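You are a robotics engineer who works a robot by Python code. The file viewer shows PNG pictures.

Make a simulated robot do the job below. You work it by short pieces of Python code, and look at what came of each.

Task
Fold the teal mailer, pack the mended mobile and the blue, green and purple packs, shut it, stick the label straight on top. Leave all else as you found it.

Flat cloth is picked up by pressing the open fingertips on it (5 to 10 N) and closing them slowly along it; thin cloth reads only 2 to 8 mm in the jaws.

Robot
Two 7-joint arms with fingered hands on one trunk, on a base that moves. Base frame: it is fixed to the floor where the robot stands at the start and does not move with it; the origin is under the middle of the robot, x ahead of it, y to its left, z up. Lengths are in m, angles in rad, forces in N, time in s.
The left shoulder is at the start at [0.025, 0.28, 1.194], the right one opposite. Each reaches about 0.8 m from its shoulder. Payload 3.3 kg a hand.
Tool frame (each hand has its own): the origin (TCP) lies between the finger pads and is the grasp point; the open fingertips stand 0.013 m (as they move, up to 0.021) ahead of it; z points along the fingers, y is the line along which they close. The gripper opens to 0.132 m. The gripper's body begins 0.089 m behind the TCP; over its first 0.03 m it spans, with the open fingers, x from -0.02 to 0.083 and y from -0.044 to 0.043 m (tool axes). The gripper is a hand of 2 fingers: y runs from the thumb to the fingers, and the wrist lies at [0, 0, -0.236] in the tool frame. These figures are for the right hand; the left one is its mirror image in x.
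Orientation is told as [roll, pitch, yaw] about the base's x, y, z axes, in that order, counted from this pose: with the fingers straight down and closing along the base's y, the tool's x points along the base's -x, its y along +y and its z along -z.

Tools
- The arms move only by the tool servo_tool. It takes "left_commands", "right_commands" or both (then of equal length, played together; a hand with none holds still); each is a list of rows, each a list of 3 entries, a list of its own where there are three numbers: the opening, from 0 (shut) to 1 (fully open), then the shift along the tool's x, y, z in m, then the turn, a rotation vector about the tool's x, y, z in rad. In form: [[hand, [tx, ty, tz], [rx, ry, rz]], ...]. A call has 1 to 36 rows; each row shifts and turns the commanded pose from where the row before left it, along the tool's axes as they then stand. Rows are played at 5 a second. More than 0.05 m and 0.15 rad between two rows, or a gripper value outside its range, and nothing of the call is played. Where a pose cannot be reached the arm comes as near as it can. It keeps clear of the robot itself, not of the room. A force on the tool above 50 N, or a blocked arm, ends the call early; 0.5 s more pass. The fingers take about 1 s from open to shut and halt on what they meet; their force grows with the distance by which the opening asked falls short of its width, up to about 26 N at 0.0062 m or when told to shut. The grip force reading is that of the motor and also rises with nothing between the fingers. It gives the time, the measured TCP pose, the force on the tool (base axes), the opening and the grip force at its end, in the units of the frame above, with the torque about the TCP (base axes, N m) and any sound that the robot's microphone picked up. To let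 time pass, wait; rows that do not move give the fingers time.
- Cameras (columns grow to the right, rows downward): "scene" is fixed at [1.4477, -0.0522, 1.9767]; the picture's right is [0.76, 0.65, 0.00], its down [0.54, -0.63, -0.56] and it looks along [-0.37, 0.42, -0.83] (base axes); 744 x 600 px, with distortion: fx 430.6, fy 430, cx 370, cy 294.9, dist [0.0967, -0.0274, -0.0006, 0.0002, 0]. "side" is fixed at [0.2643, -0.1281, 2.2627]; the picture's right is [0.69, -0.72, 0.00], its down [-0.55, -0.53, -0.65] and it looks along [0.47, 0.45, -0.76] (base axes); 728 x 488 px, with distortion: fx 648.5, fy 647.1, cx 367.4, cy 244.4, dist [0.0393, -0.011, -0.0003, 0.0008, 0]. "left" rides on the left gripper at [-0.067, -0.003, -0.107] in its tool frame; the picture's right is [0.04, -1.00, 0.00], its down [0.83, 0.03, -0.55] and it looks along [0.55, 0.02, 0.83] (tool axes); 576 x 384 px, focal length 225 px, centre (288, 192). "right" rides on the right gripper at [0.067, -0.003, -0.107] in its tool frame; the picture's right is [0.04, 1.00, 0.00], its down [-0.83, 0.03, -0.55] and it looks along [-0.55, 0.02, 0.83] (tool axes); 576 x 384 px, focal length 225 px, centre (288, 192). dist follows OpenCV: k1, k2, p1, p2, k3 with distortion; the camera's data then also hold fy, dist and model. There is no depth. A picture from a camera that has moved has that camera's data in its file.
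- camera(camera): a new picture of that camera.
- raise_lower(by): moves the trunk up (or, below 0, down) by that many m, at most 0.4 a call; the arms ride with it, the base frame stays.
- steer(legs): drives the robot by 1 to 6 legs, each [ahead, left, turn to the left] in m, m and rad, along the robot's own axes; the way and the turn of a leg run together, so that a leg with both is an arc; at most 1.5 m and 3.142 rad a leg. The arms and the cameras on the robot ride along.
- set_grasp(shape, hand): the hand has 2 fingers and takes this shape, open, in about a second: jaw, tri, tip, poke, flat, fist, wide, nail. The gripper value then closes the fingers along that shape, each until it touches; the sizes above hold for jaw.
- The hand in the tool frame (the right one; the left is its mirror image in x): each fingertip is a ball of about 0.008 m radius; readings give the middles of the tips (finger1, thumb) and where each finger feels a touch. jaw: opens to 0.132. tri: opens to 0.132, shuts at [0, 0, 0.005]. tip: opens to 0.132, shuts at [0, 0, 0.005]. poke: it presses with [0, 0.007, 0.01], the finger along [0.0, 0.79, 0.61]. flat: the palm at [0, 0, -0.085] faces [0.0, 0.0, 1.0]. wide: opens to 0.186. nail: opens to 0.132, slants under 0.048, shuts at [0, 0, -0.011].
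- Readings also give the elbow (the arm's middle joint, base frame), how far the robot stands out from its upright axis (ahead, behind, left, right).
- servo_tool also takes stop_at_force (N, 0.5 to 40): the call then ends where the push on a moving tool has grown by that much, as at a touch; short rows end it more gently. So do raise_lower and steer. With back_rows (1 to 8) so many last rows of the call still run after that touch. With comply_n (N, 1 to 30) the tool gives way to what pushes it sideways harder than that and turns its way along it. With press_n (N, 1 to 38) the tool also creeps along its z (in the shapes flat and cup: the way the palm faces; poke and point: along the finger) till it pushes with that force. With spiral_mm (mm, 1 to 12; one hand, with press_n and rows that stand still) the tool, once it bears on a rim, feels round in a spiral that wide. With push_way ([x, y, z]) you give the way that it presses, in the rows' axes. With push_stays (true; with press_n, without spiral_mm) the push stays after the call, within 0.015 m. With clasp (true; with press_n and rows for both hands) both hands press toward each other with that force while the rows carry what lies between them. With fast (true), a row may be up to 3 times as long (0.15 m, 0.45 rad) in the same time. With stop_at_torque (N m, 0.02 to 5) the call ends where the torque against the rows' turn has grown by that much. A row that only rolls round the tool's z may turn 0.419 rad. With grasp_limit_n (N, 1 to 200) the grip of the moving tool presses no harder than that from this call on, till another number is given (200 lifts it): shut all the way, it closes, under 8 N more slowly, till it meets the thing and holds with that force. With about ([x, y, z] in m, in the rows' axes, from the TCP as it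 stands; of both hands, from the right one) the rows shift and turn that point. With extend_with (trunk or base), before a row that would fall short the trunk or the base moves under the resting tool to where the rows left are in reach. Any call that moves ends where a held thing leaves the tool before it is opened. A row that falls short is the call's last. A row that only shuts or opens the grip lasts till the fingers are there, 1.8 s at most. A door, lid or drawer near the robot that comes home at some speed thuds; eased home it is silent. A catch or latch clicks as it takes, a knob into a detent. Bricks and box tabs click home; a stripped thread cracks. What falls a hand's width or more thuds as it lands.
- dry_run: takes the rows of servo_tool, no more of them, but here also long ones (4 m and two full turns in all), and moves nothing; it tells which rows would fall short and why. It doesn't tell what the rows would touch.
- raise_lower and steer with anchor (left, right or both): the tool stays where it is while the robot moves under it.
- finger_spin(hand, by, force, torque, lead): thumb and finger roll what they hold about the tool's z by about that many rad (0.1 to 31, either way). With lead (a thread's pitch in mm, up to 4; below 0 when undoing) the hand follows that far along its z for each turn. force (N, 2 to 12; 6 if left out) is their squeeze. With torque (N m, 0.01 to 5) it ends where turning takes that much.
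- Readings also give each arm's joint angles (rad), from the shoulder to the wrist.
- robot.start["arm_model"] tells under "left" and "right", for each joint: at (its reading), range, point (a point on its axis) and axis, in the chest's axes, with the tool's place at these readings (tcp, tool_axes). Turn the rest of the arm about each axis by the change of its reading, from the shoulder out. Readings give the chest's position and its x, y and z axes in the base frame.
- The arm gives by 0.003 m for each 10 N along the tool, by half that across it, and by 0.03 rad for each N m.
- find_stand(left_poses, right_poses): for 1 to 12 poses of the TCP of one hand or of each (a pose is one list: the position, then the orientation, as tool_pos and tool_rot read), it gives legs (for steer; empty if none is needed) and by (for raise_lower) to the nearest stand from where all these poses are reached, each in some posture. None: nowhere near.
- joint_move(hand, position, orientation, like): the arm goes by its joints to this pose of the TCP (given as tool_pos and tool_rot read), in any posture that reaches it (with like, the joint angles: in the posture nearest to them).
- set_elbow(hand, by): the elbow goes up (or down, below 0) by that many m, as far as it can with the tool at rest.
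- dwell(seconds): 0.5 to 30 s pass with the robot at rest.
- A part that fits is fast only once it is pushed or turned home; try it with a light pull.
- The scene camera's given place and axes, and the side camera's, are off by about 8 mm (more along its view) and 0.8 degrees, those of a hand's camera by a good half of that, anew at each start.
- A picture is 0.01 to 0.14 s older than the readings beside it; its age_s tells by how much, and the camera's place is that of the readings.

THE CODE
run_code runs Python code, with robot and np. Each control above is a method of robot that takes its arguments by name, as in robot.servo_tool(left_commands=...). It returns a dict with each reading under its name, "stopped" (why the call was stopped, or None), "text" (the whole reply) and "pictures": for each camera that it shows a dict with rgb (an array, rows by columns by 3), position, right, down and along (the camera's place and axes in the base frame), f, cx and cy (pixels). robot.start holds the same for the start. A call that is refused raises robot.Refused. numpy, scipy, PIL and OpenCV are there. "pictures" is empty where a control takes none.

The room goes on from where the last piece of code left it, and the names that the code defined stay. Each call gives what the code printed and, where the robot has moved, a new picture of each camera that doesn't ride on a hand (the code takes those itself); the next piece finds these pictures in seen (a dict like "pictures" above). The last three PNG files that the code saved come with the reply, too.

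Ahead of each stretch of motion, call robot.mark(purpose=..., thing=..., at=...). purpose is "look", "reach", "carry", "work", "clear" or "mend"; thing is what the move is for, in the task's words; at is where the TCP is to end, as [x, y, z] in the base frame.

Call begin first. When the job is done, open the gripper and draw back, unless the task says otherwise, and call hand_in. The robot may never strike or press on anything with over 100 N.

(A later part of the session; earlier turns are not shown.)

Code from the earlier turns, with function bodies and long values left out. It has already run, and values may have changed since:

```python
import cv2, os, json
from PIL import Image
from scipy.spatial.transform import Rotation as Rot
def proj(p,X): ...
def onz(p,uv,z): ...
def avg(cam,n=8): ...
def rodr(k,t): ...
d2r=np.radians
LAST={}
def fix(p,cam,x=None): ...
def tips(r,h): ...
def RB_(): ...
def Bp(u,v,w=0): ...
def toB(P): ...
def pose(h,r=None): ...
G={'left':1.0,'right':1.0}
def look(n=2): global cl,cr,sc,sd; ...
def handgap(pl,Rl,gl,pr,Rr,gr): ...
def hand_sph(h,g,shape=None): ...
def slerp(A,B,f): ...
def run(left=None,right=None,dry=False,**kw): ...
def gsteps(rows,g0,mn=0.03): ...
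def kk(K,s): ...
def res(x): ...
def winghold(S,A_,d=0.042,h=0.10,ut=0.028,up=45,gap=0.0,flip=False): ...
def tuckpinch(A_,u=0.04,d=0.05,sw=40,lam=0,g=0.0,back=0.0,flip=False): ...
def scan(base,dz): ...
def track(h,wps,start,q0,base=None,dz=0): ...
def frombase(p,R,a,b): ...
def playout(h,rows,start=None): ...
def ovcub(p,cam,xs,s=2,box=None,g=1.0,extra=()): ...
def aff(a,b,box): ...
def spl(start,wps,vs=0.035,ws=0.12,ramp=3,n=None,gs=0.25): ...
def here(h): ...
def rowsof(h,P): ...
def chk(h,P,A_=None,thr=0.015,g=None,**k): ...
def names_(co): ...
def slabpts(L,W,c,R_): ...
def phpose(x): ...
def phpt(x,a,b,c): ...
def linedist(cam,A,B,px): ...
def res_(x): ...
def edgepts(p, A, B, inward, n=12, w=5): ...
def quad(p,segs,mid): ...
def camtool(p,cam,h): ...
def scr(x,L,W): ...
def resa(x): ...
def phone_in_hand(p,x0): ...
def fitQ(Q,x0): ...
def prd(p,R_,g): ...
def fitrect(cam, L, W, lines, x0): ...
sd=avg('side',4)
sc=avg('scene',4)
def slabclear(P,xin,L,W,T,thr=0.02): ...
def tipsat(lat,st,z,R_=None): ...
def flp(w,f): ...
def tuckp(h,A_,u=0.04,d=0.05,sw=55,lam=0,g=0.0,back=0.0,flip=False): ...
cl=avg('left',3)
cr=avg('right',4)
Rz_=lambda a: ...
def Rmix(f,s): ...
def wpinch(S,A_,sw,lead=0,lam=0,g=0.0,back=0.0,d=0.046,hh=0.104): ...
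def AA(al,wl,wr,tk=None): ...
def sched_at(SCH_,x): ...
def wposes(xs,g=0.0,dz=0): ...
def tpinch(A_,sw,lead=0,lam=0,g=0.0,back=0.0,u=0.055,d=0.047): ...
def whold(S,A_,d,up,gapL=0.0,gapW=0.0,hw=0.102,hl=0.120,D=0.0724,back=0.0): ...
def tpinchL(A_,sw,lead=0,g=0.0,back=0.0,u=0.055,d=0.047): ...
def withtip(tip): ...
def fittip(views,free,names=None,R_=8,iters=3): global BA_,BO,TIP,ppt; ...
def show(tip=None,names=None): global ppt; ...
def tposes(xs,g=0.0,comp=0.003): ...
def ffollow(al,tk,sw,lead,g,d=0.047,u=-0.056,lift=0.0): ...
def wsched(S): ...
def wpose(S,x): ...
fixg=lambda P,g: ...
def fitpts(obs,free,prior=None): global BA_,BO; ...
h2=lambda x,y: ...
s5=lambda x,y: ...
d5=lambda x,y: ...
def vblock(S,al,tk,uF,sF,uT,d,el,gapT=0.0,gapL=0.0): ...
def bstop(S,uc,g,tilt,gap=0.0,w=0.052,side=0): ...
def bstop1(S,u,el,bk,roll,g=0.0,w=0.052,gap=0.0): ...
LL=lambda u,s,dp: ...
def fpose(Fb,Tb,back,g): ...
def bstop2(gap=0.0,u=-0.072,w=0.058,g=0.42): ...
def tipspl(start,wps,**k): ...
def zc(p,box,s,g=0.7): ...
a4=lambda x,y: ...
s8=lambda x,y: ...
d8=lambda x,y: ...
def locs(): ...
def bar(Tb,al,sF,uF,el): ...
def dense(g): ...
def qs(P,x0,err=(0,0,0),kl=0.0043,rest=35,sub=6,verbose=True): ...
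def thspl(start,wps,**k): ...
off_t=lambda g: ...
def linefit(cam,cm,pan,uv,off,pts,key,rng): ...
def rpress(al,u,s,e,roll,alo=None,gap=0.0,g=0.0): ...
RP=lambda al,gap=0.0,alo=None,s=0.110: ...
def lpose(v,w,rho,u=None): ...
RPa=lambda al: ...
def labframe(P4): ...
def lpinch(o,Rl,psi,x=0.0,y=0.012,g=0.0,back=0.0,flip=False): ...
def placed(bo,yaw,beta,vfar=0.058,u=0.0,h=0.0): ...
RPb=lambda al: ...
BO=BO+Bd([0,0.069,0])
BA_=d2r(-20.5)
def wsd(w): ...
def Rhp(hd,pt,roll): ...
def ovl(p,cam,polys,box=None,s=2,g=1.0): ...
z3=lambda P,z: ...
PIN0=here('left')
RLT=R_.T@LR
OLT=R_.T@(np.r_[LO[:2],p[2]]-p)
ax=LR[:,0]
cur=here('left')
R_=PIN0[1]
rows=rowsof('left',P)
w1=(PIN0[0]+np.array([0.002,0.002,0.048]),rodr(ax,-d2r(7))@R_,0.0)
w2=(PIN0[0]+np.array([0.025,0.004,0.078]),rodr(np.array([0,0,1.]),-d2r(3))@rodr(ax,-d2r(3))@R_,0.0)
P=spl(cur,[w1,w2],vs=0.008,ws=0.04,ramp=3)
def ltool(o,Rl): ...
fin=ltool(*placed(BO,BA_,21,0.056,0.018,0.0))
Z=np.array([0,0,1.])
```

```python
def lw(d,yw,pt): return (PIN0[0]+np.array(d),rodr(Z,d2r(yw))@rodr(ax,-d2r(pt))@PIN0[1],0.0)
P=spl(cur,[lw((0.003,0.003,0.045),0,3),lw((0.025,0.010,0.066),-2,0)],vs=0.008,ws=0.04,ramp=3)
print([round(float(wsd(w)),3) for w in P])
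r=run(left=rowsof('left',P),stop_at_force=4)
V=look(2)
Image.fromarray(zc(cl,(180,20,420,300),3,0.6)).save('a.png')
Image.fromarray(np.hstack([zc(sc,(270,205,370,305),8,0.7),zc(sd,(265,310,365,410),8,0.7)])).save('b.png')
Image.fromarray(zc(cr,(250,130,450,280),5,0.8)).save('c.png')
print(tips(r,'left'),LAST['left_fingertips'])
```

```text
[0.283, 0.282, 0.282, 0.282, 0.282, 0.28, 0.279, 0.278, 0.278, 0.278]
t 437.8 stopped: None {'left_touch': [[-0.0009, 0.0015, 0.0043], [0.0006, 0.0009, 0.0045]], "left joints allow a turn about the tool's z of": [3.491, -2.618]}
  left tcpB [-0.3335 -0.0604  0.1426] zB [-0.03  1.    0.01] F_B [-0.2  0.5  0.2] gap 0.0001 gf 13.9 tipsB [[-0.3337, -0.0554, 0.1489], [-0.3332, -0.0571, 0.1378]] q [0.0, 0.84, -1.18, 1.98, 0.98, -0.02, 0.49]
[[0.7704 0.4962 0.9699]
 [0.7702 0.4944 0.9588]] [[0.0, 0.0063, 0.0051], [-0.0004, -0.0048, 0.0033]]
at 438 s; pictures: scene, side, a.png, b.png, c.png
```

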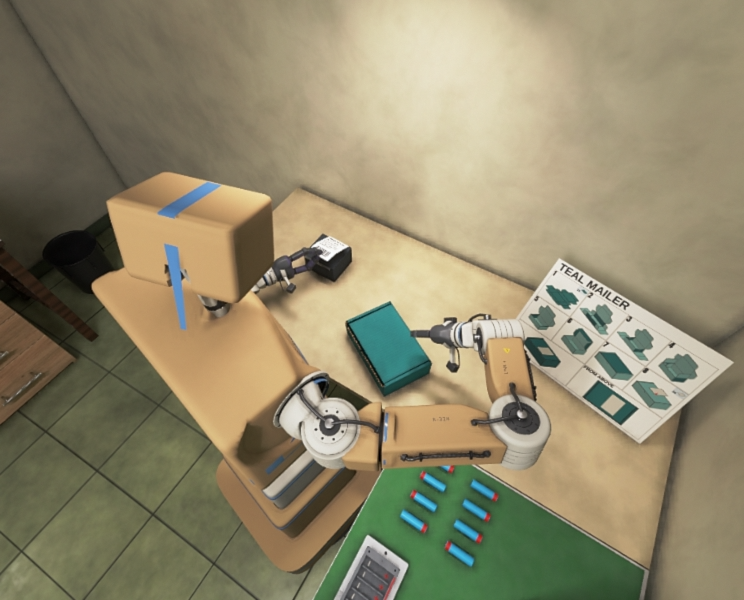

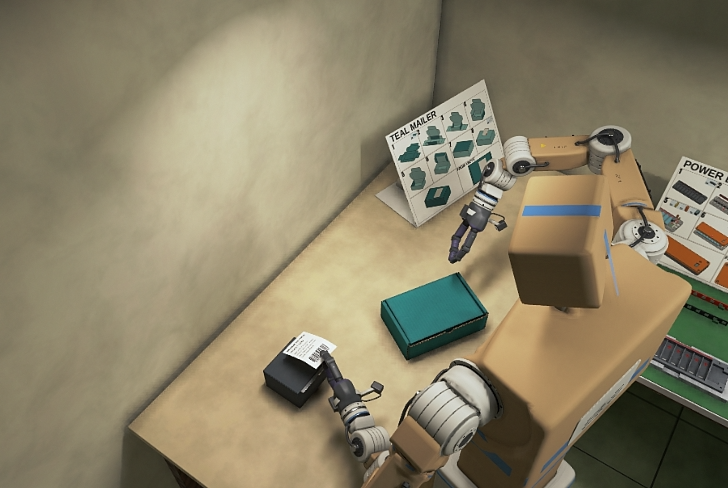

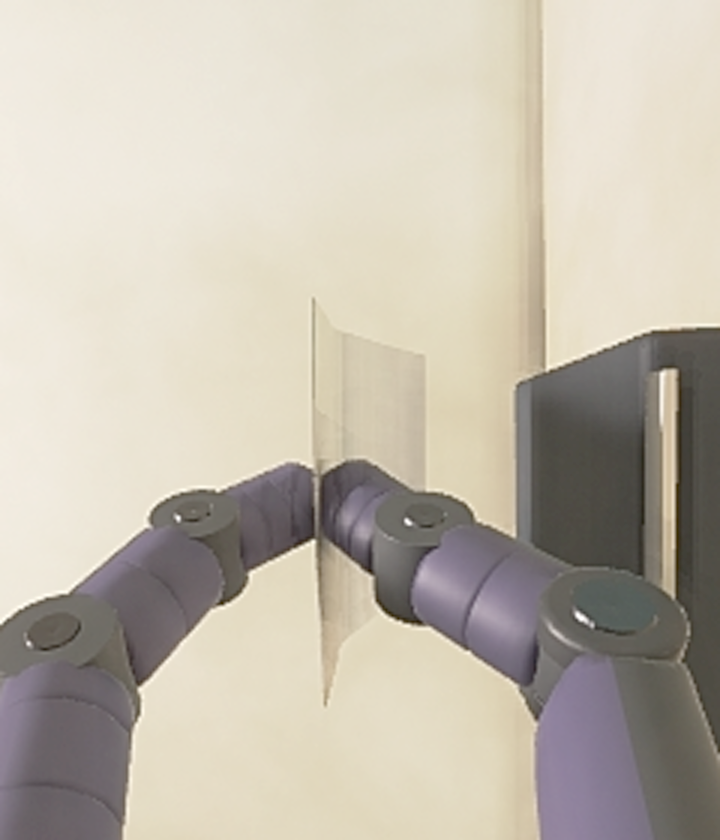

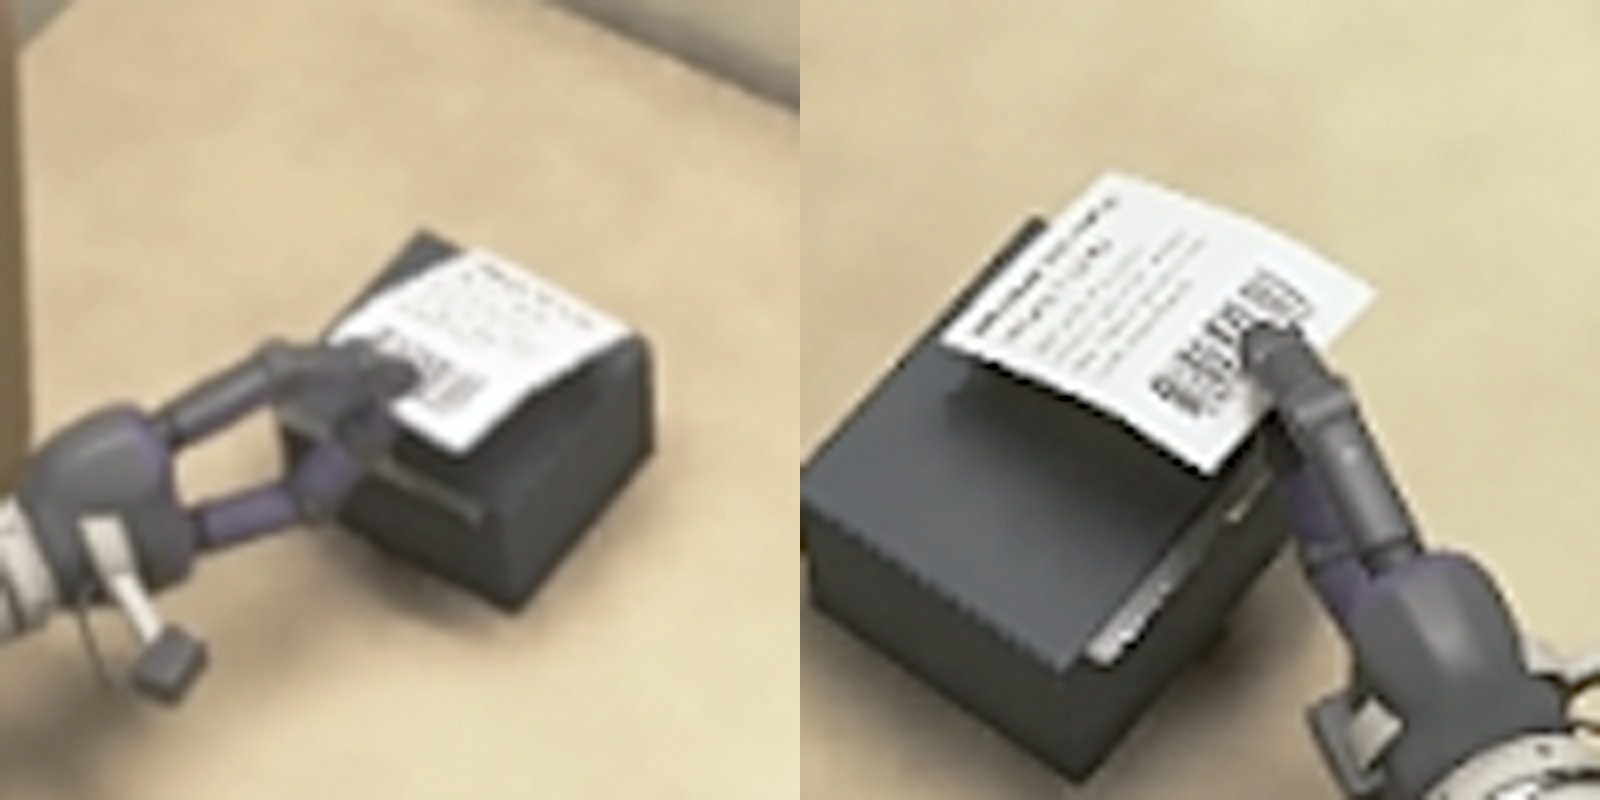

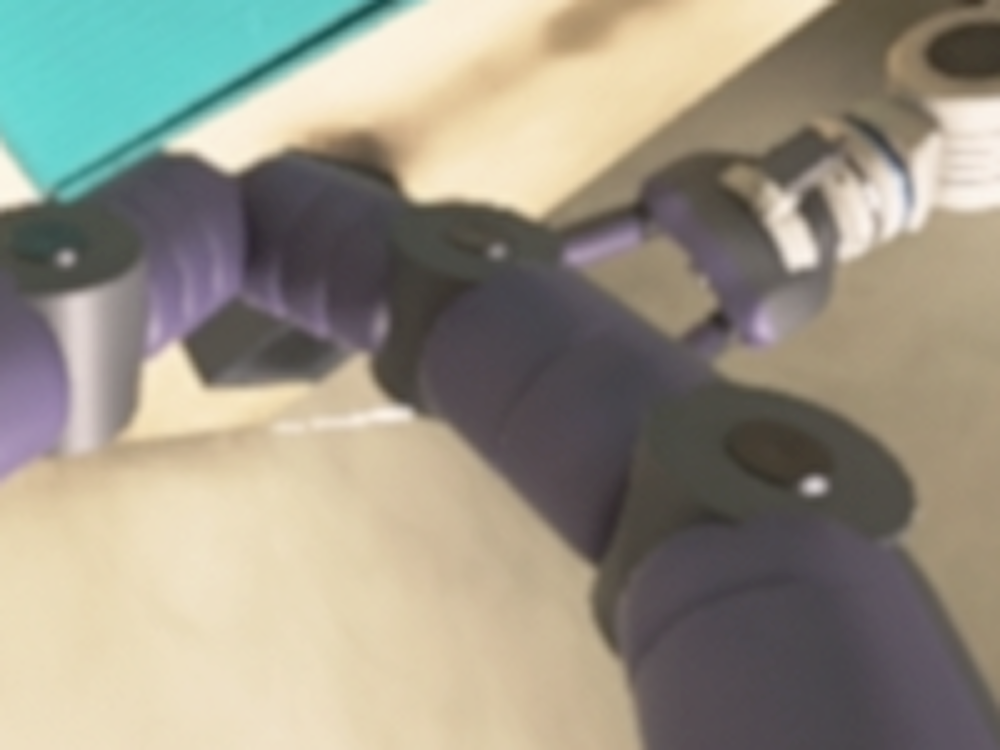

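```python
def cv_(o,s): return lambda x,y:((x+.5)/s-.5+o[0],(y+.5)/s-.5+o[1])
fs=cv_((270,205),8); fd=cv_((265,310),8); fl=cv_((180,20),3)
SC,SD,CL,CR=fix(sc,'scene'),fix(sd,'side'),fix(cl,'left'),fix(cr,'right')
def tri2(obs):
    from scipy.optimize import least_squares
    f=lambda X: np.concatenate([(proj(p,X[None])[0]-np.array(px)) for p,px in obs])
    s=least_squares(f,np.array([0.9,0.5,0.93])); return s.x,np.round(s.fun,1)
pt,Rt=pose('left')
res={}
for n,obs in dict(FL=[(SC,fs(470,247)),(SD,fd(143,342))],FR=[(SC,fs(633,332)),(SD,fd(312,170)),(CL,fl(425,355))],NR=[(SC,fs(463,449)),(SD,fd(578,290)),(CL,fl(314,297))],NL=[(SD,fd(412,474)),(CL,fl(325,705))]).items():
    X,e=tri2(obs); res[n]=X; print(n,X.round(4),e,'label frame',(RLT.T@(Rt.T@(X-pt)-OLT)).round(4))
```

```text
FL [0.7217 0.582  0.9366] [ 0.  -0.1  0.   0. ] label frame [-0.0375  0.103  -0.0275]
FR [0.7985 0.594  0.9314] [-0.3  0.  -0.3  0.1 -0.  -0.2] label frame [ 0.0401  0.1059 -0.0329]
NR [0.8106 0.4891 0.9646] [-0.   0.1 -0.3  0.2 -0.  -0.1] label frame [0.04   0.0005 0.0009]
NL [0.7371 0.4798 0.9653] [ 0.1 -0.6  0.1  0.1] label frame [-0.034  -0.0001  0.0018]
at 438 s; pictures: none, as the robot has not moved
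```

```python
A_sh=AA(-1,90,90,105)
def lpl(u,v,h,beta,dyaw=0.0,roll=0.0,g=0.0):
    """left tool pose: pinch point over B(u,v) at h above the lid top; label frame pitched down by beta"""
    Rl=RB_()@rodr(Z,d2r(dyaw))@rodr(np.array([1.,0,0]),-d2r(beta))@rodr(np.array([0,1.,0]),d2r(roll)); Rt=Rl@RLT.T
    return Bp(u,v,0.073+h)-Rt[:,2]*0.0045,Rt,g
def lidgap(h,w):
    nm,C,rad=hand_sph(h,w[2]); W_=toB(w[0]+C@w[1].T)
    d=np.linalg.norm(np.c_[np.maximum(np.abs(W_[:,0])-0.118,0),np.maximum(np.maximum(W_[:,1]-0.075,-0.082-W_[:,1]),0),np.maximum(W_[:,2]-0.074,0)],axis=1)-rad
    return nm[d.argmin()],round(float(d.min())*1000,1)
for beta in (0,8,14,20,26,32):
    print(beta,[lidgap('left',lpl(0.015,-0.036,0.04,beta,g=g)) for g in (0,0.1)],round(wsd(lpl(0.015,-0.036,0.04,beta)),3),(lambda w:(w[0]-w[1][:,2]*0.236).round(3))(lpl(0.015,-0.036,0.04,beta)))
```

```text
0 [('t2', -9.5), ('t2', -11.5)] 0.359 [0.926 0.225 0.934]
8 [('t2', -3.7), ('t2', -6.9)] 0.34 [0.926 0.227 0.964]
14 [('t2', 1.1), ('t2', -1.2)] 0.328 [0.928 0.231 0.986]
20 [('t2', 6.4), ('t2', 4.8)] 0.319 [0.93  0.237 1.008]
26 [('t2', 12.0), ('t2', 10.8)] 0.313 [0.934 0.246 1.029]
32 [('t2', 17.6), ('t1', 15.5)] 0.311 [0.938 0.256 1.048]
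at 438 s; pictures: none, as the robot has not moved
```

```python
c8=avg('left',6)
im=cv2.resize(c8['rgb'][105:200,270:335].astype(np.float32),None,fx=10,fy=10,interpolation=cv2.INTER_CUBIC)
lo,hi=np.percentile(im,8),np.percentile(im,99)
Image.fromarray(np.clip((im-150)/(hi-150)*255,0,255).astype(np.uint8)).save('a.png')
s8=avg('scene',6); d8=avg('side',6)
Image.fromarray(np.hstack([zc(s8,(570,340,710,450),6,1.0),zc(d8,(400,90,510,200),6,1.0)])).save('b.png')
Image.fromarray(zc(d8,(275,322,345,378),14,1.0)).save('c.png')
```

```text
at 438 s; pictures: a.png, b.png, c.png
```

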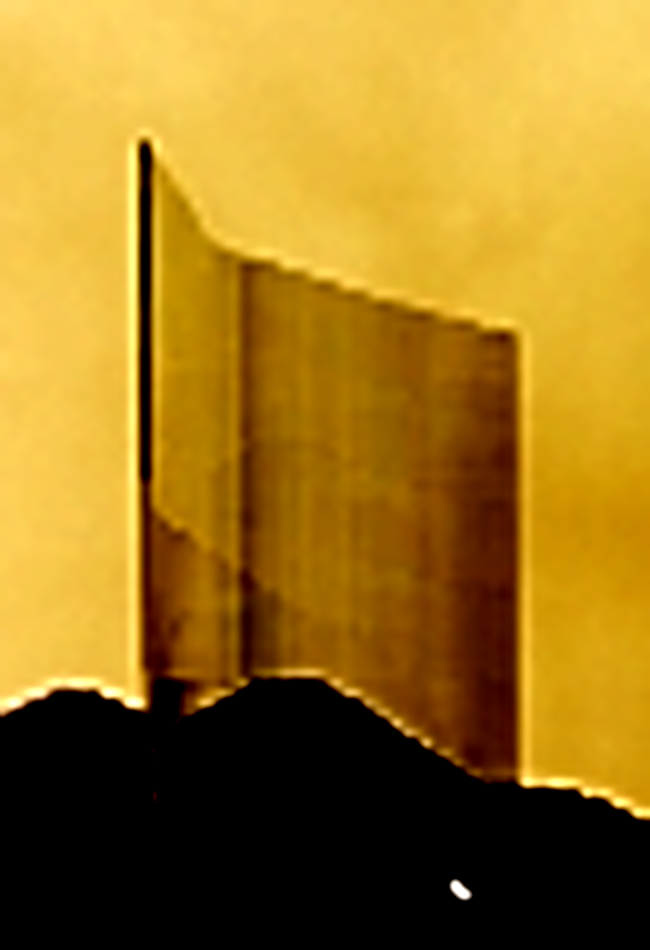

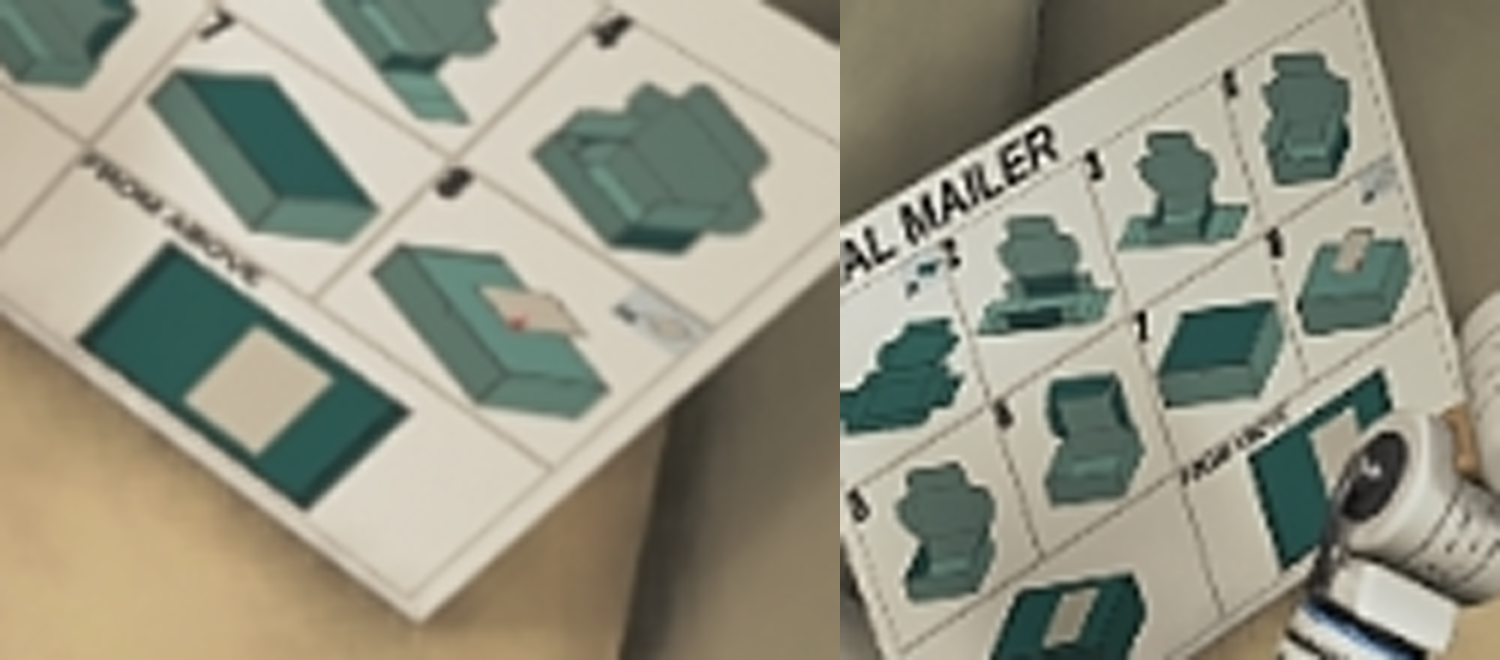

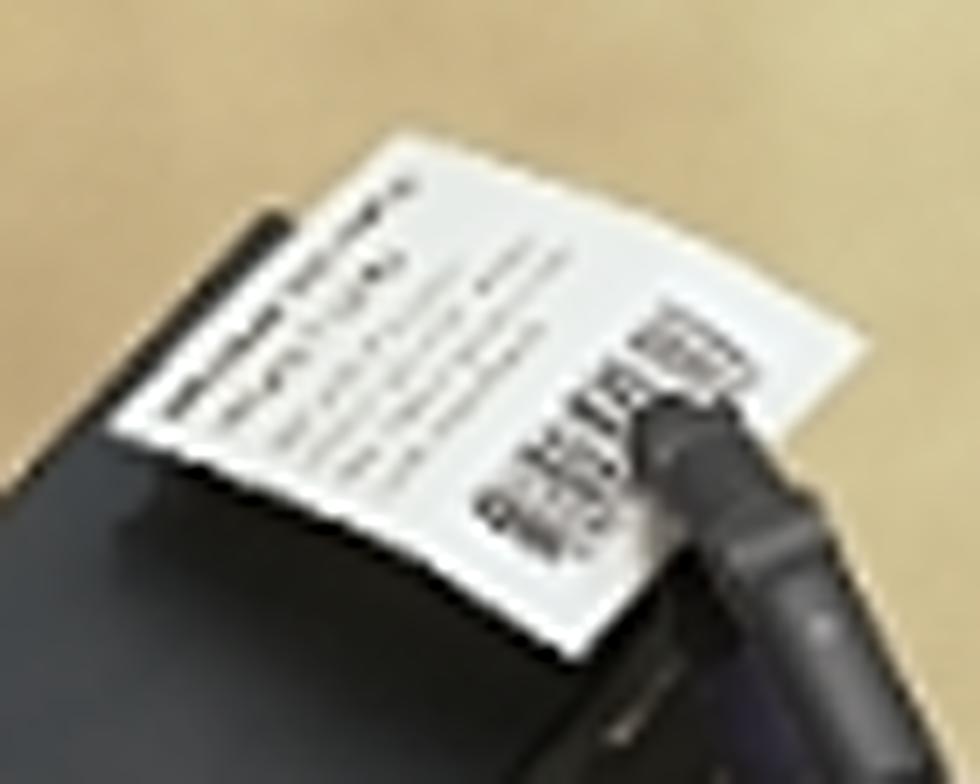

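```python
hov=lpl(0.020,-0.033,0.068,12,dyaw=-0.8)
cur=here('left')
m1=(np.array([0.86,0.490,0.968]),slerp(cur[1],hov[1],0.27),0.0)
m2=(np.array([1.00,0.435,0.970]),slerp(cur[1],hov[1],0.70),0.0)
P=spl(cur,[m1,m2,hov],vs=0.026,ws=0.06,ramp=4)
print(len(P),hov[0],[round(float(wsd(w)),3) for w in P])
print([lidgap('left',w)[1] for w in P])
rows=rowsof('left',P)
r=run(left=rows,dry=True)
```

```text
17 [1.1049 0.3863 0.9628] [0.278, 0.277, 0.276, 0.275, 0.276, 0.277, 0.277, 0.276, 0.276, 0.277, 0.281, 0.287, 0.294, 0.303, 0.31, 0.315, 0.318]
[158.5, 149.8, 137.3, 121.7, 107.7, 96.2, 84.7, 63.9, 45.9, 34.0, 32.1, 32.2, 31.4, 30.1, 28.8, 27.9, 27.4]
DRY 17 every row is in reach
left fingertips at the last pose, as now bent (base frame): [[1.11, 0.39, 0.967], [1.109, 0.387, 0.956]]
at 438 s; pictures: scene, side
```

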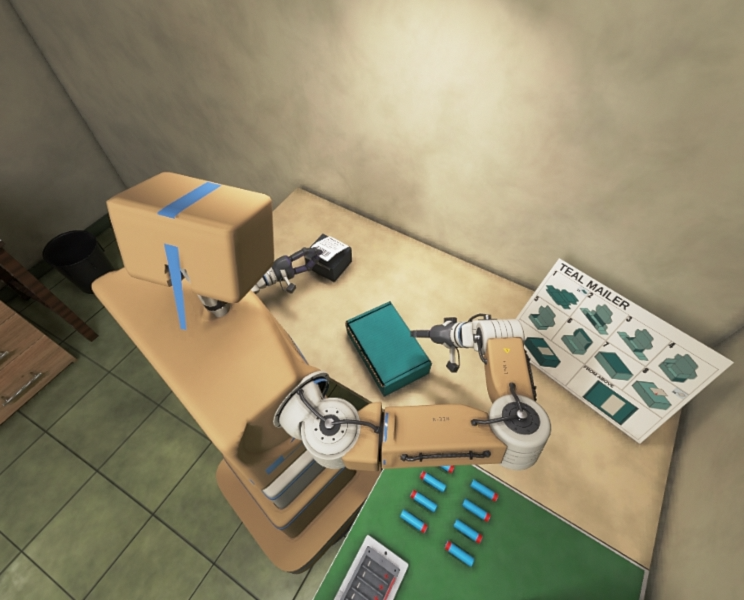

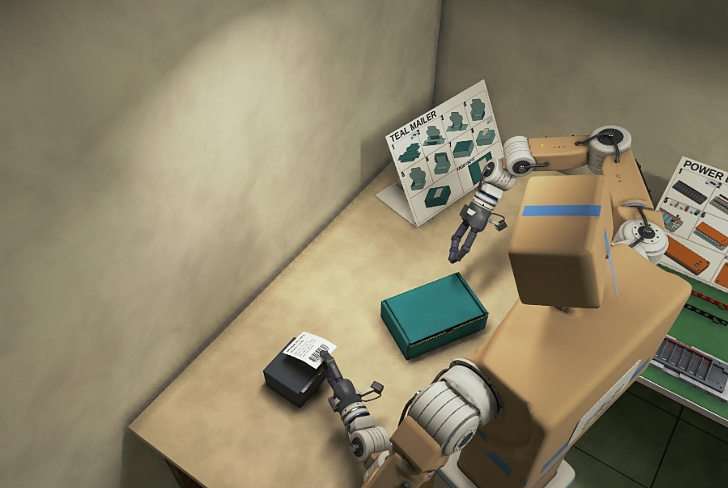

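```python
S_free,D_free,R_free=s8,d8,avg('right',3)
print(min(handgap(*w,*here('right'))[2] for w in P))
r=run(left=rows+[[0,[0,0,0],[0,0,0]]])
V=look(3)
Image.fromarray(np.hstack([zc(sc,(335,290,445,400),7,0.8),zc(sd,(378,255,488,365),7,0.8)])).save('a.png')
Image.fromarray(zc(cr,(0,0,576,384),2,0.9)).save('b.png')
Image.fromarray(zc(cl,(0,0,576,384),2,0.8)).save('c.png')
print(LAST['left_fingertips'])
```

```text
72
t 441.8 stopped: None {'left_touch': [[0.0002, 0.0011, 0.004], [-0.0002, 0.0003, 0.0032]], "left joints allow a turn about the tool's z of": [3.665, -3.142]}
  left tcpB [ 0.0215 -0.038   0.1404] zB [ 0.45  0.87 -0.19] F_B [0.5 0.4 0.1] gap 0.0001 gf 13.6 tipsB [[0.0238, -0.0322, 0.1456], [0.0234, -0.0363, 0.1351]] q [0.19, 0.19, -1.42, 1.88, 0.65, -0.43, 0.18]
[[0.0, 0.0063, 0.0051], [-0.0004, -0.0048, 0.0033]]
at 442 s; pictures: scene, side, a.png, b.png, c.png
```

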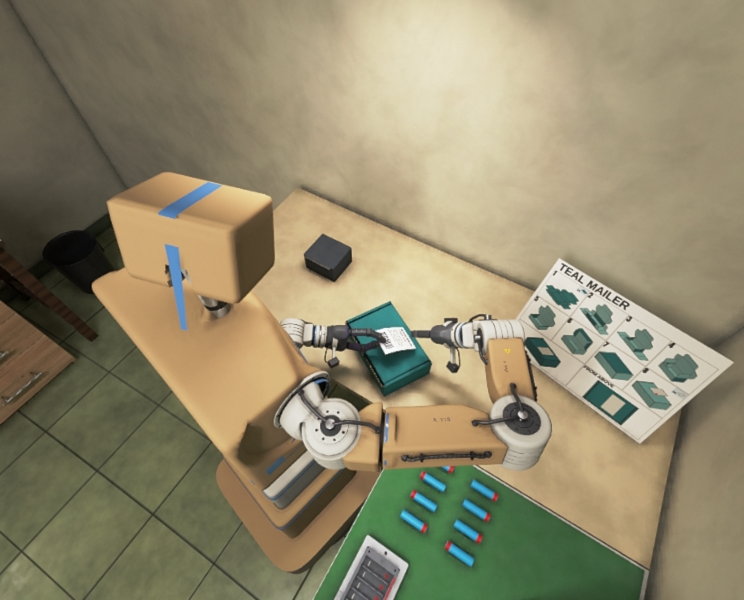

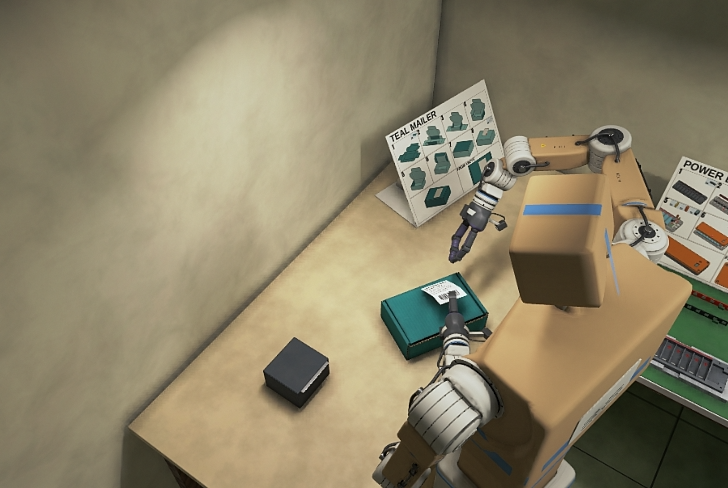

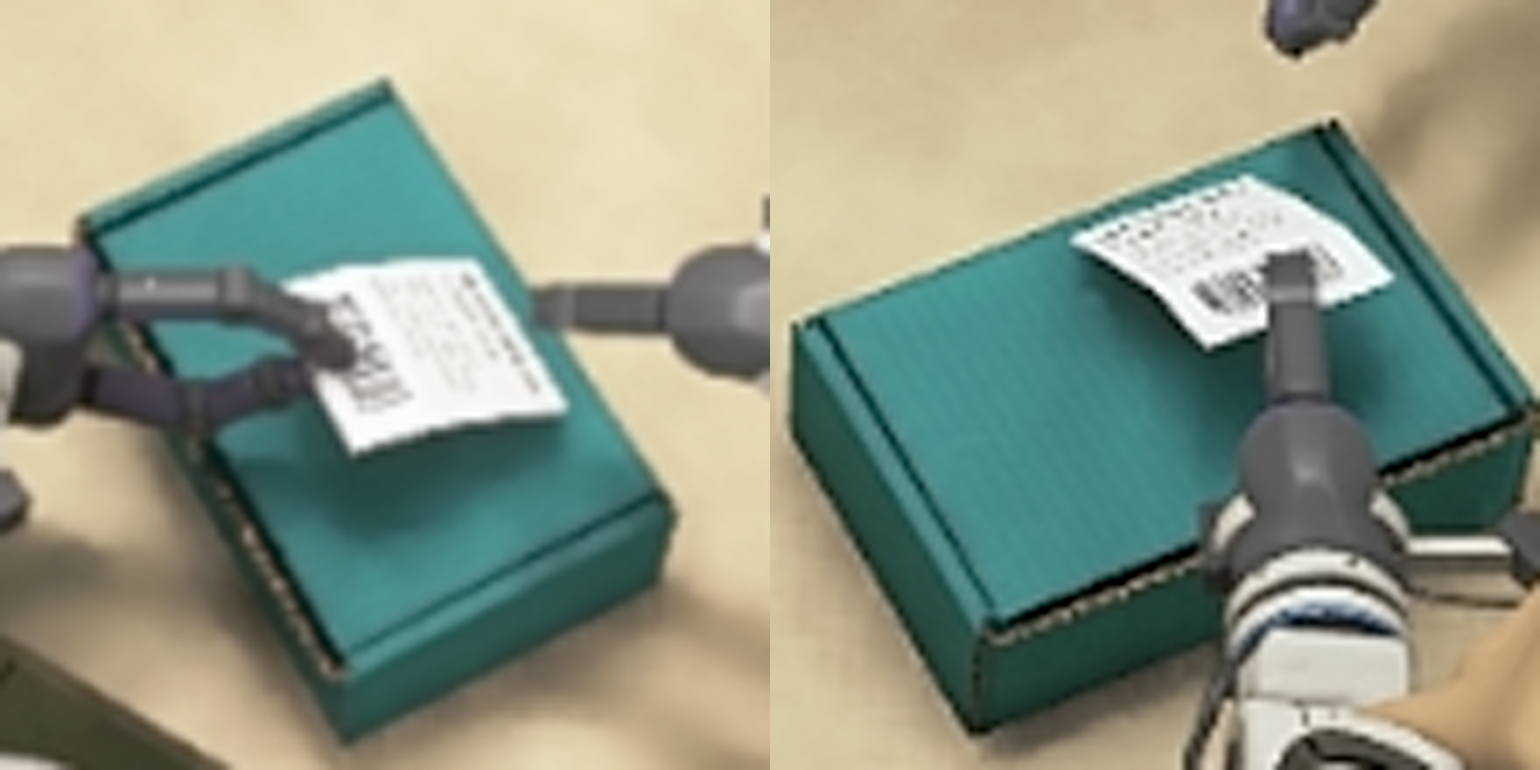

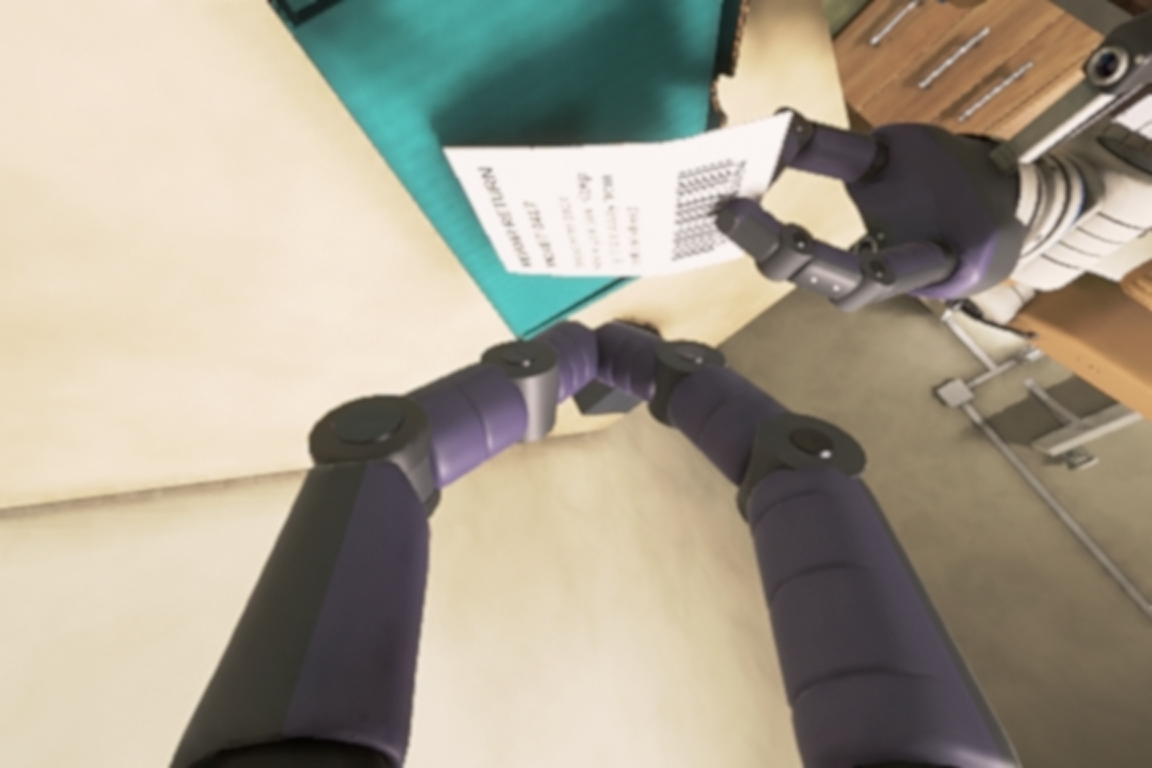

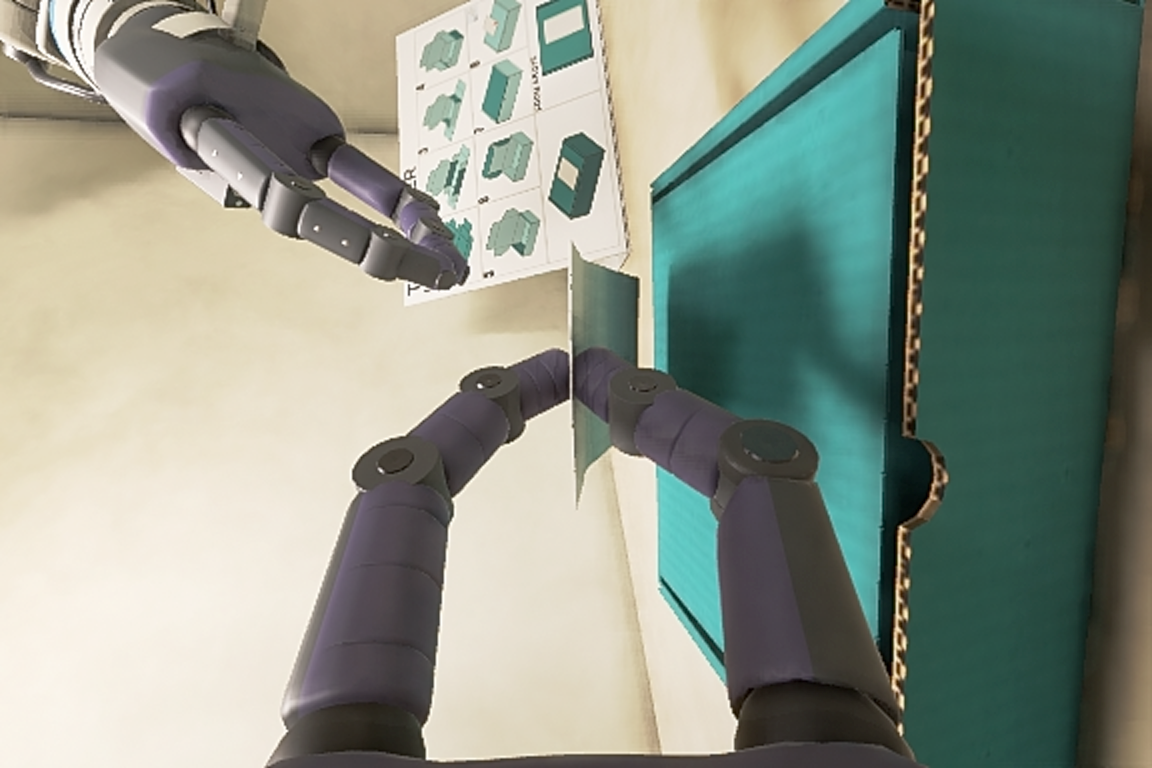

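```python
fs=cv_((335,290),7); fd=cv_((378,255),7); f2=cv_((0,0),2)
SC,SD,CL,CR=fix(sc,'scene'),fix(sd,'side'),fix(cl,'left'),fix(cr,'right')
O=dict(FL=[(SC,fs(474,257)),(SD,fd(299,239)),(CR,f2(508,271))],FR=[(SC,fs(568,412)),(SD,fd(481,172)),(CR,f2(443,146)),(CL,f2(638,279))],NR=[(SC,fs(353,456)),(SD,fd(624,279)),(CR,f2(793,110)),(CL,f2(571,240))],NL=[(SC,fs(281,283)),(SD,fd(436,351)),(CL,f2(577,510))])
res={}
for n,obs in O.items():
    X,e=tri2(obs); res[n]=toB(X); print(n,toB(X).round(4),e)
    X,e=tri2(obs[:2]); print('   fixed only',toB(X).round(4),e)
def ang(a,b): d=res[b]-res[a]; return np.degrees(np.arctan2(d[1],d[0])).round(2)
print('far',ang('FL','FR'),'near',ang('NL','NR'),'left',ang('NL','FL')-90,'right',ang('NR','FR')-90)
# lid edges
LID=Bp(0,0,0.073)[2]
for nm2,p,pts in [('R back',CR,[f2(300,38),f2(520,334)]),('R left',CR,[f2(528,334),f2(622,281)]),('R front',CR,[f2(722,2),f2(706,125)]),
                 ('L front',CL,[f2(897,28),f2(878,650)]),('L right',CL,[f2(897,28),f2(653,203)]),
                 ('S back',SC,[fs(392,85),fs(668,497)]),('S right',SC,[fs(340,652),fs(655,495)]),('S left',SC,[fs(98,238),fs(388,97)]),
                 ('D back',SD,[fd(60,312),fd(545,130)]),('D left',SD,[fd(55,325),fd(232,612)]),('D right',SD,[fd(555,137),fd(738,402)]),('D front',SD,[fd(232,612),fd(738,405)])]:
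    Q=toB(onz(p,pts,LID)); d=Q[1]-Q[0]; print(nm2,Q[:,:2].round(4).tolist(),((np.degrees(np.arctan2(d[1],d[0]))+45)%90-45).round(2))
```

```text
FL [-0.0141  0.0553  0.0877] [-0.   0.4 -0.2 -0.1  0.   0.1]
   fixed only [-0.0142  0.0547  0.0889] [-0.2  0.2 -0.2 -0.2]
FR [0.0641 0.0537 0.0889] [ 0.4 -0.2  0.2 -0.3  0.1  0.2  0.4 -0.2]
   fixed only [0.0636 0.0532 0.0881] [ 0.1 -0.1  0.1  0.1]
NR [ 0.0627 -0.0432  0.1423] [ 0.9 -0.8  0.6 -0.9  0.2 -0.6 -0.   0.7]
   fixed only [ 0.0617 -0.0441  0.1389] [ 0.3 -0.4  0.3  0.3]
NL [-0.0132 -0.0386  0.1423] [-1.   0.9 -0.1 -2.1  0.2  0.2]
   fixed only [-0.0146 -0.0377  0.1376] [-1.   1.2 -0.9 -1.1]
far -1.17 near -3.46 left 0.4899999999999949 right -0.7900000000000063
R back [[0.1001, 0.0735], [-0.1029, 0.0697]] 1.09
R left [[-0.1085, 0.065], [-0.1073, -0.0113]] 0.93
R front [[0.048, -0.0663], [-0.008, -0.0665]] 0.19
L front [[0.103, -0.0726], [-0.0441, -0.075]] 0.9
L right [[0.103, -0.0726], [0.1059, 0.0732]] -1.14
S back [[-0.1133, 0.0733], [0.1081, 0.0732]] -0.04
S right [[0.1044, -0.0727], [0.105, 0.0691]] -0.25
S left [[-0.1043, -0.0732], [-0.1087, 0.0687]] 1.79
D back [[-0.1043, 0.0715], [0.1032, 0.071]] -0.14
D left [[-0.1087, 0.0669], [-0.1071, -0.072]] 0.65
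D right [[0.1049, 0.0664], [0.1028, -0.0695]] -0.91
D front [[-0.1071, -0.072], [0.1021, -0.0707]] 0.36
at 442 s; pictures: none, as the robot has not moved
```

```python
def rpad(u,v,gap,tilt=12,g=0.2,sg=-1,side=0.0):
    """right tips across the label's width over B(u,v), tip centres 0.008+gap above the lid top"""
    z=np.array([-np.sin(d2r(side)),-np.sin(d2r(tilt)),-np.cos(d2r(tilt))]); z/=np.linalg.norm(z); y=np.array([sg*1.,0,0]); y=y-z*(y@z); y/=np.linalg.norm(y)
    Rb=np.c_[np.cross(y,z),y,z]
    return Bp(*(np.array([u,v,0.073+0.008+gap])-z*0.005)),RB_()@Rb,g
land=lpl(0.018,-0.033,0.042,20,dyaw=0.6)
print(lidgap('left',land),toB(land[0]))
for sg in(-1,1):
  for tilt in (0,12,22):
    w=rpad(0.022,0.040,0.03,tilt,0.2,sg)
    print(sg,tilt,np.degrees(Rot.from_matrix(here('right')[1].T@w[1]).magnitude()).round(0),handgap(*land,*rpad(0.022,0.040,0.0,tilt,0.2,sg)),handgap(*land,*rpad(0.022,0.0,0.0,tilt,0.2,sg)))
    try: print(track('right',[w,rpad(0.022,0.04,0.0,tilt,0.2,sg),rpad(0.022,-0.04,0.0,tilt,0.2,sg)]))
    except Exception as e: print(e)
```

```text
('t2', 8.1) [ 0.0161 -0.0368  0.1164]
-1 0 79.0 ('f2', 'cam', 19) ('f2', 'cam', 10)
track() missing 2 required positional arguments: 'start' and 'q0'
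-1 12 81.0 ('f2', 'cam', 43) ('f2', 'cam', 21)
track() missing 2 required positional arguments: 'start' and 'q0'
-1 22 84.0 ('ttip', 'ftip', 64) ('ttip', 'ftip', 29)
track() missing 2 required positional arguments: 'start' and 'q0'
1 0 117.0 ('ftip', 't1', 58) ('ftip', 't1', 26)
track() missing 2 required positional arguments: 'start' and 'q0'
1 12 112.0 ('ftip', 't1', 63) ('ttip', 't0', 29)
track() missing 2 required positional arguments: 'start' and 'q0'
1 22 109.0 ('ttip', 'ttip', 64) ('ttip', 'ttip', 29)
track() missing 2 required positional arguments: 'start' and 'q0'
at 442 s; pictures: none, as the robot has not moved
```

```python
qR=LAST['right_joint angles']
for tilt,side in ((14,0),(20,0),(14,10)):
    track('right',[rpad(0.022,0.04,0.03,tilt,0.2,-1,side),rpad(0.022,0.04,0.0,tilt,0.2,-1,side),rpad(0.022,-0.04,0.0,tilt,0.2,-1,side)],here('right'),qR)
curL=here('left'); 
m=lpl(0.0185,-0.0335,0.054,13,dyaw=0.6)
PL=spl(curL,[m,land],vs=0.0035,ws=0.03,ramp=3,n=14)
hovR=rpad(0.022,0.040,0.035,18,0.2)
PR=spl(here('right'),[hovR],vs=0.02,ws=0.12,ramp=3,n=len(PL))
print(len(PL),len(PR))
n=max(len(PL),len(PR)); PLx=PL+[PL[-1]]*(n-len(PL)); PRx=PR+[PR[-1]]*(n-len(PR))
print([handgap(*a,*b)[2] for a,b in zip(PLx,PRx)]); print([lidgap('left',a)[1] for a in PL])
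print([toB(w[0]).round(3).tolist() for w in PR])
rowsL=rowsof('left',PL); rowsR=gsteps(rowsof('right',PR),G['right'])
r=run(left=rowsL,right=rowsR,dry=True)
```

```text
maxerr 0.0 minmargin 0.38 end [1.7, 0.11, -2.08, 1.59, -1.02, 0.35, 1.78] maxstep 0.13
maxerr 0.0 minmargin 0.28 end [1.68, 0.1, -2.1, 1.46, -1.03, 0.5, 1.68] maxstep 0.16
maxerr 0.0 minmargin 0.47 end [1.64, 0.31, -2.0, 1.74, -0.95, 0.21, 1.75] maxstep 0.11
14 15
[72, 69, 66, 63, 60, 57, 55, 53, 51, 50, 50, 51, 52, 53, 54]
[25.7, 24.4, 22.4, 20.3, 18.3, 16.1, 14.1, 12.9, 11.9, 10.8, 9.9, 9.0, 8.4, 8.1]
[[0.069, 0.048, 0.184], [0.066, 0.047, 0.181], [0.063, 0.047, 0.176], [0.059, 0.046, 0.171], [0.055, 0.046, 0.166], [0.052, 0.045, 0.161], [0.048, 0.045, 0.156], [0.044, 0.045, 0.151], [0.04, 0.044, 0.146], [0.037, 0.044, 0.141], [0.033, 0.043, 0.136], [0.029, 0.043, 0.131], [0.026, 0.042, 0.126], [0.023, 0.042, 0.122], [0.022, 0.042, 0.121]]
DRY 15 every row is in reach
left fingertips at the last pose, as now bent (base frame): [[1.106, 0.394, 0.942], [1.104, 0.39, 0.932]]
right fingertips at the last pose, as now bent (base frame): [[1.13, 0.46, 0.935], [1.14, 0.457, 0.936]]
at 442 s; pictures: scene, side
```

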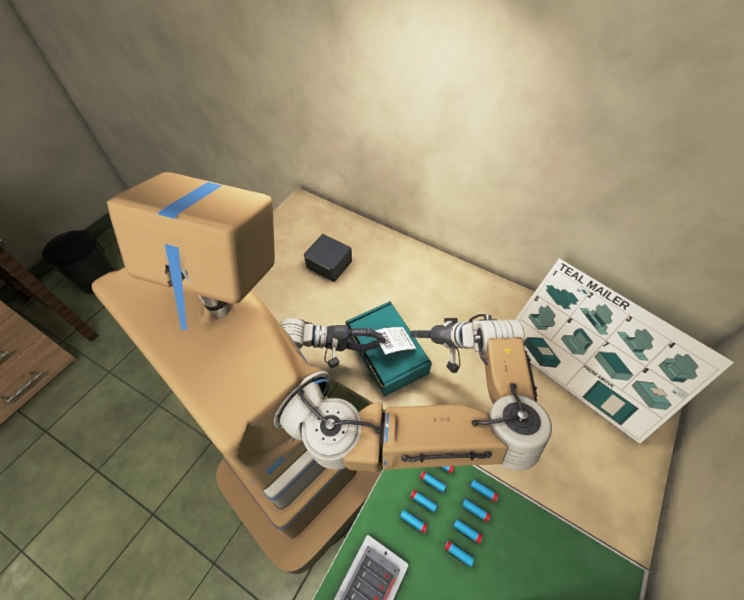

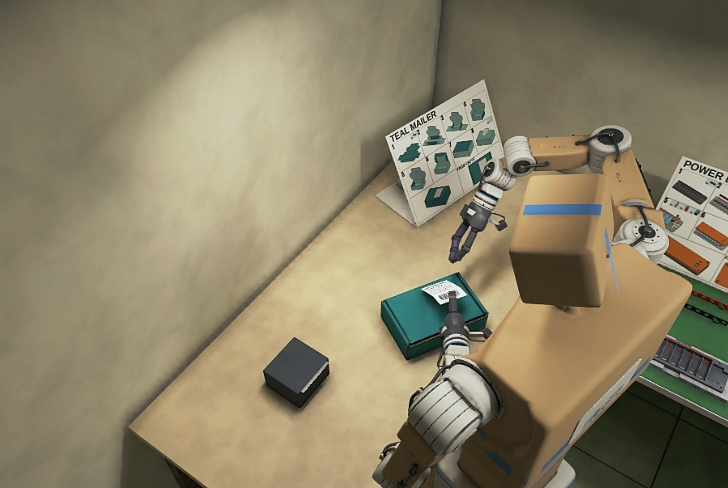

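```python
Rl_now=RB_().T@curL[1]@RLT
print('yaw now',np.degrees(np.arctan2(Rl_now[1,0],Rl_now[0,0])).round(2),'roll',np.degrees(np.arcsin(Rl_now[2,0])).round(2),'pitch',np.degrees(np.arcsin(Rl_now[2,1])).round(2))
yn=np.degrees(np.arctan2(Rl_now[1,0],Rl_now[0,0]))
land=lpl(0.0215,-0.0335,0.042,20,dyaw=yn+1.4)
m=lpl(0.0215,-0.0338,0.054,13,dyaw=yn+1.4)
hovR=rpad(0.022,0.040,0.035,16,0.2)
PR=spl(here('right'),[hovR],vs=0.02,ws=0.12,ramp=3)
PL=spl(curL,[m,land],vs=0.0035,ws=0.03,ramp=3,n=len(PR))
rowsL=rowsof('left',PL); rowsR=gsteps(rowsof('right',PR),G['right'])
robot.mark(purpose='work',thing='label',at=land[0].round(3).tolist())
r=run(left=rowsL+[[0,[0,0,0],[0,0,0]]],right=rowsR)
V=look(3)
def views():
    Image.fromarray(np.hstack([zc(sc,(335,290,445,400),7,0.8),zc(sd,(378,255,488,365),7,0.8)])).save('a.png')
    Image.fromarray(zc(cr,(0,0,576,384),2,0.9)).save('b.png')
    Image.fromarray(zc(cl,(0,0,576,384),2,0.8)).save('c.png')
views()
print(LAST['left_fingertips'],LAST['right_fingertips'])
```

```text
yaw now -0.83 roll 0.1 pitch -12.51
t 445.6 stopped: None {'left_touch': [[-0.0001, 0.0002, 0.0037], [0.0, 0.0005, 0.0035]], "left joints allow a turn about the tool's z of": [3.84, -3.142], "right joints allow a turn about the tool's z of": [1.745, -4.712]}
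  left tcpB [ 0.0178 -0.037   0.1174] zB [ 0.43  0.85 -0.3 ] F_B [ 0.  -0.1 -0.3] gap 0.0001 gf 14.2 tipsB [[0.0199, -0.0306, 0.1218], [0.0189, -0.0362, 0.1119]] q [0.19, 0.17, -1.41, 1.87, 0.64, -0.55, 0.24]
  right tcpB [0.0223 0.0431 0.1178] zB [-0.   -0.28 -0.96] F_B [0.8 0.6 0. ] gap 0.0255 gf 0.1 tipsB [[0.0016, 0.0419, 0.1133], [0.0438, 0.0419, 0.113]] q [1.69, 0.06, -2.03, 1.11, -1.26, 0.57, 1.34]
[[0.0, 0.0063, 0.0051], [0.0002, -0.0049, 0.0028]] [[-0.0001, 0.0206, 0.0047], [-0.0002, -0.0216, 0.0049]]
at 446 s; pictures: scene, side, a.png, b.png, c.png
```

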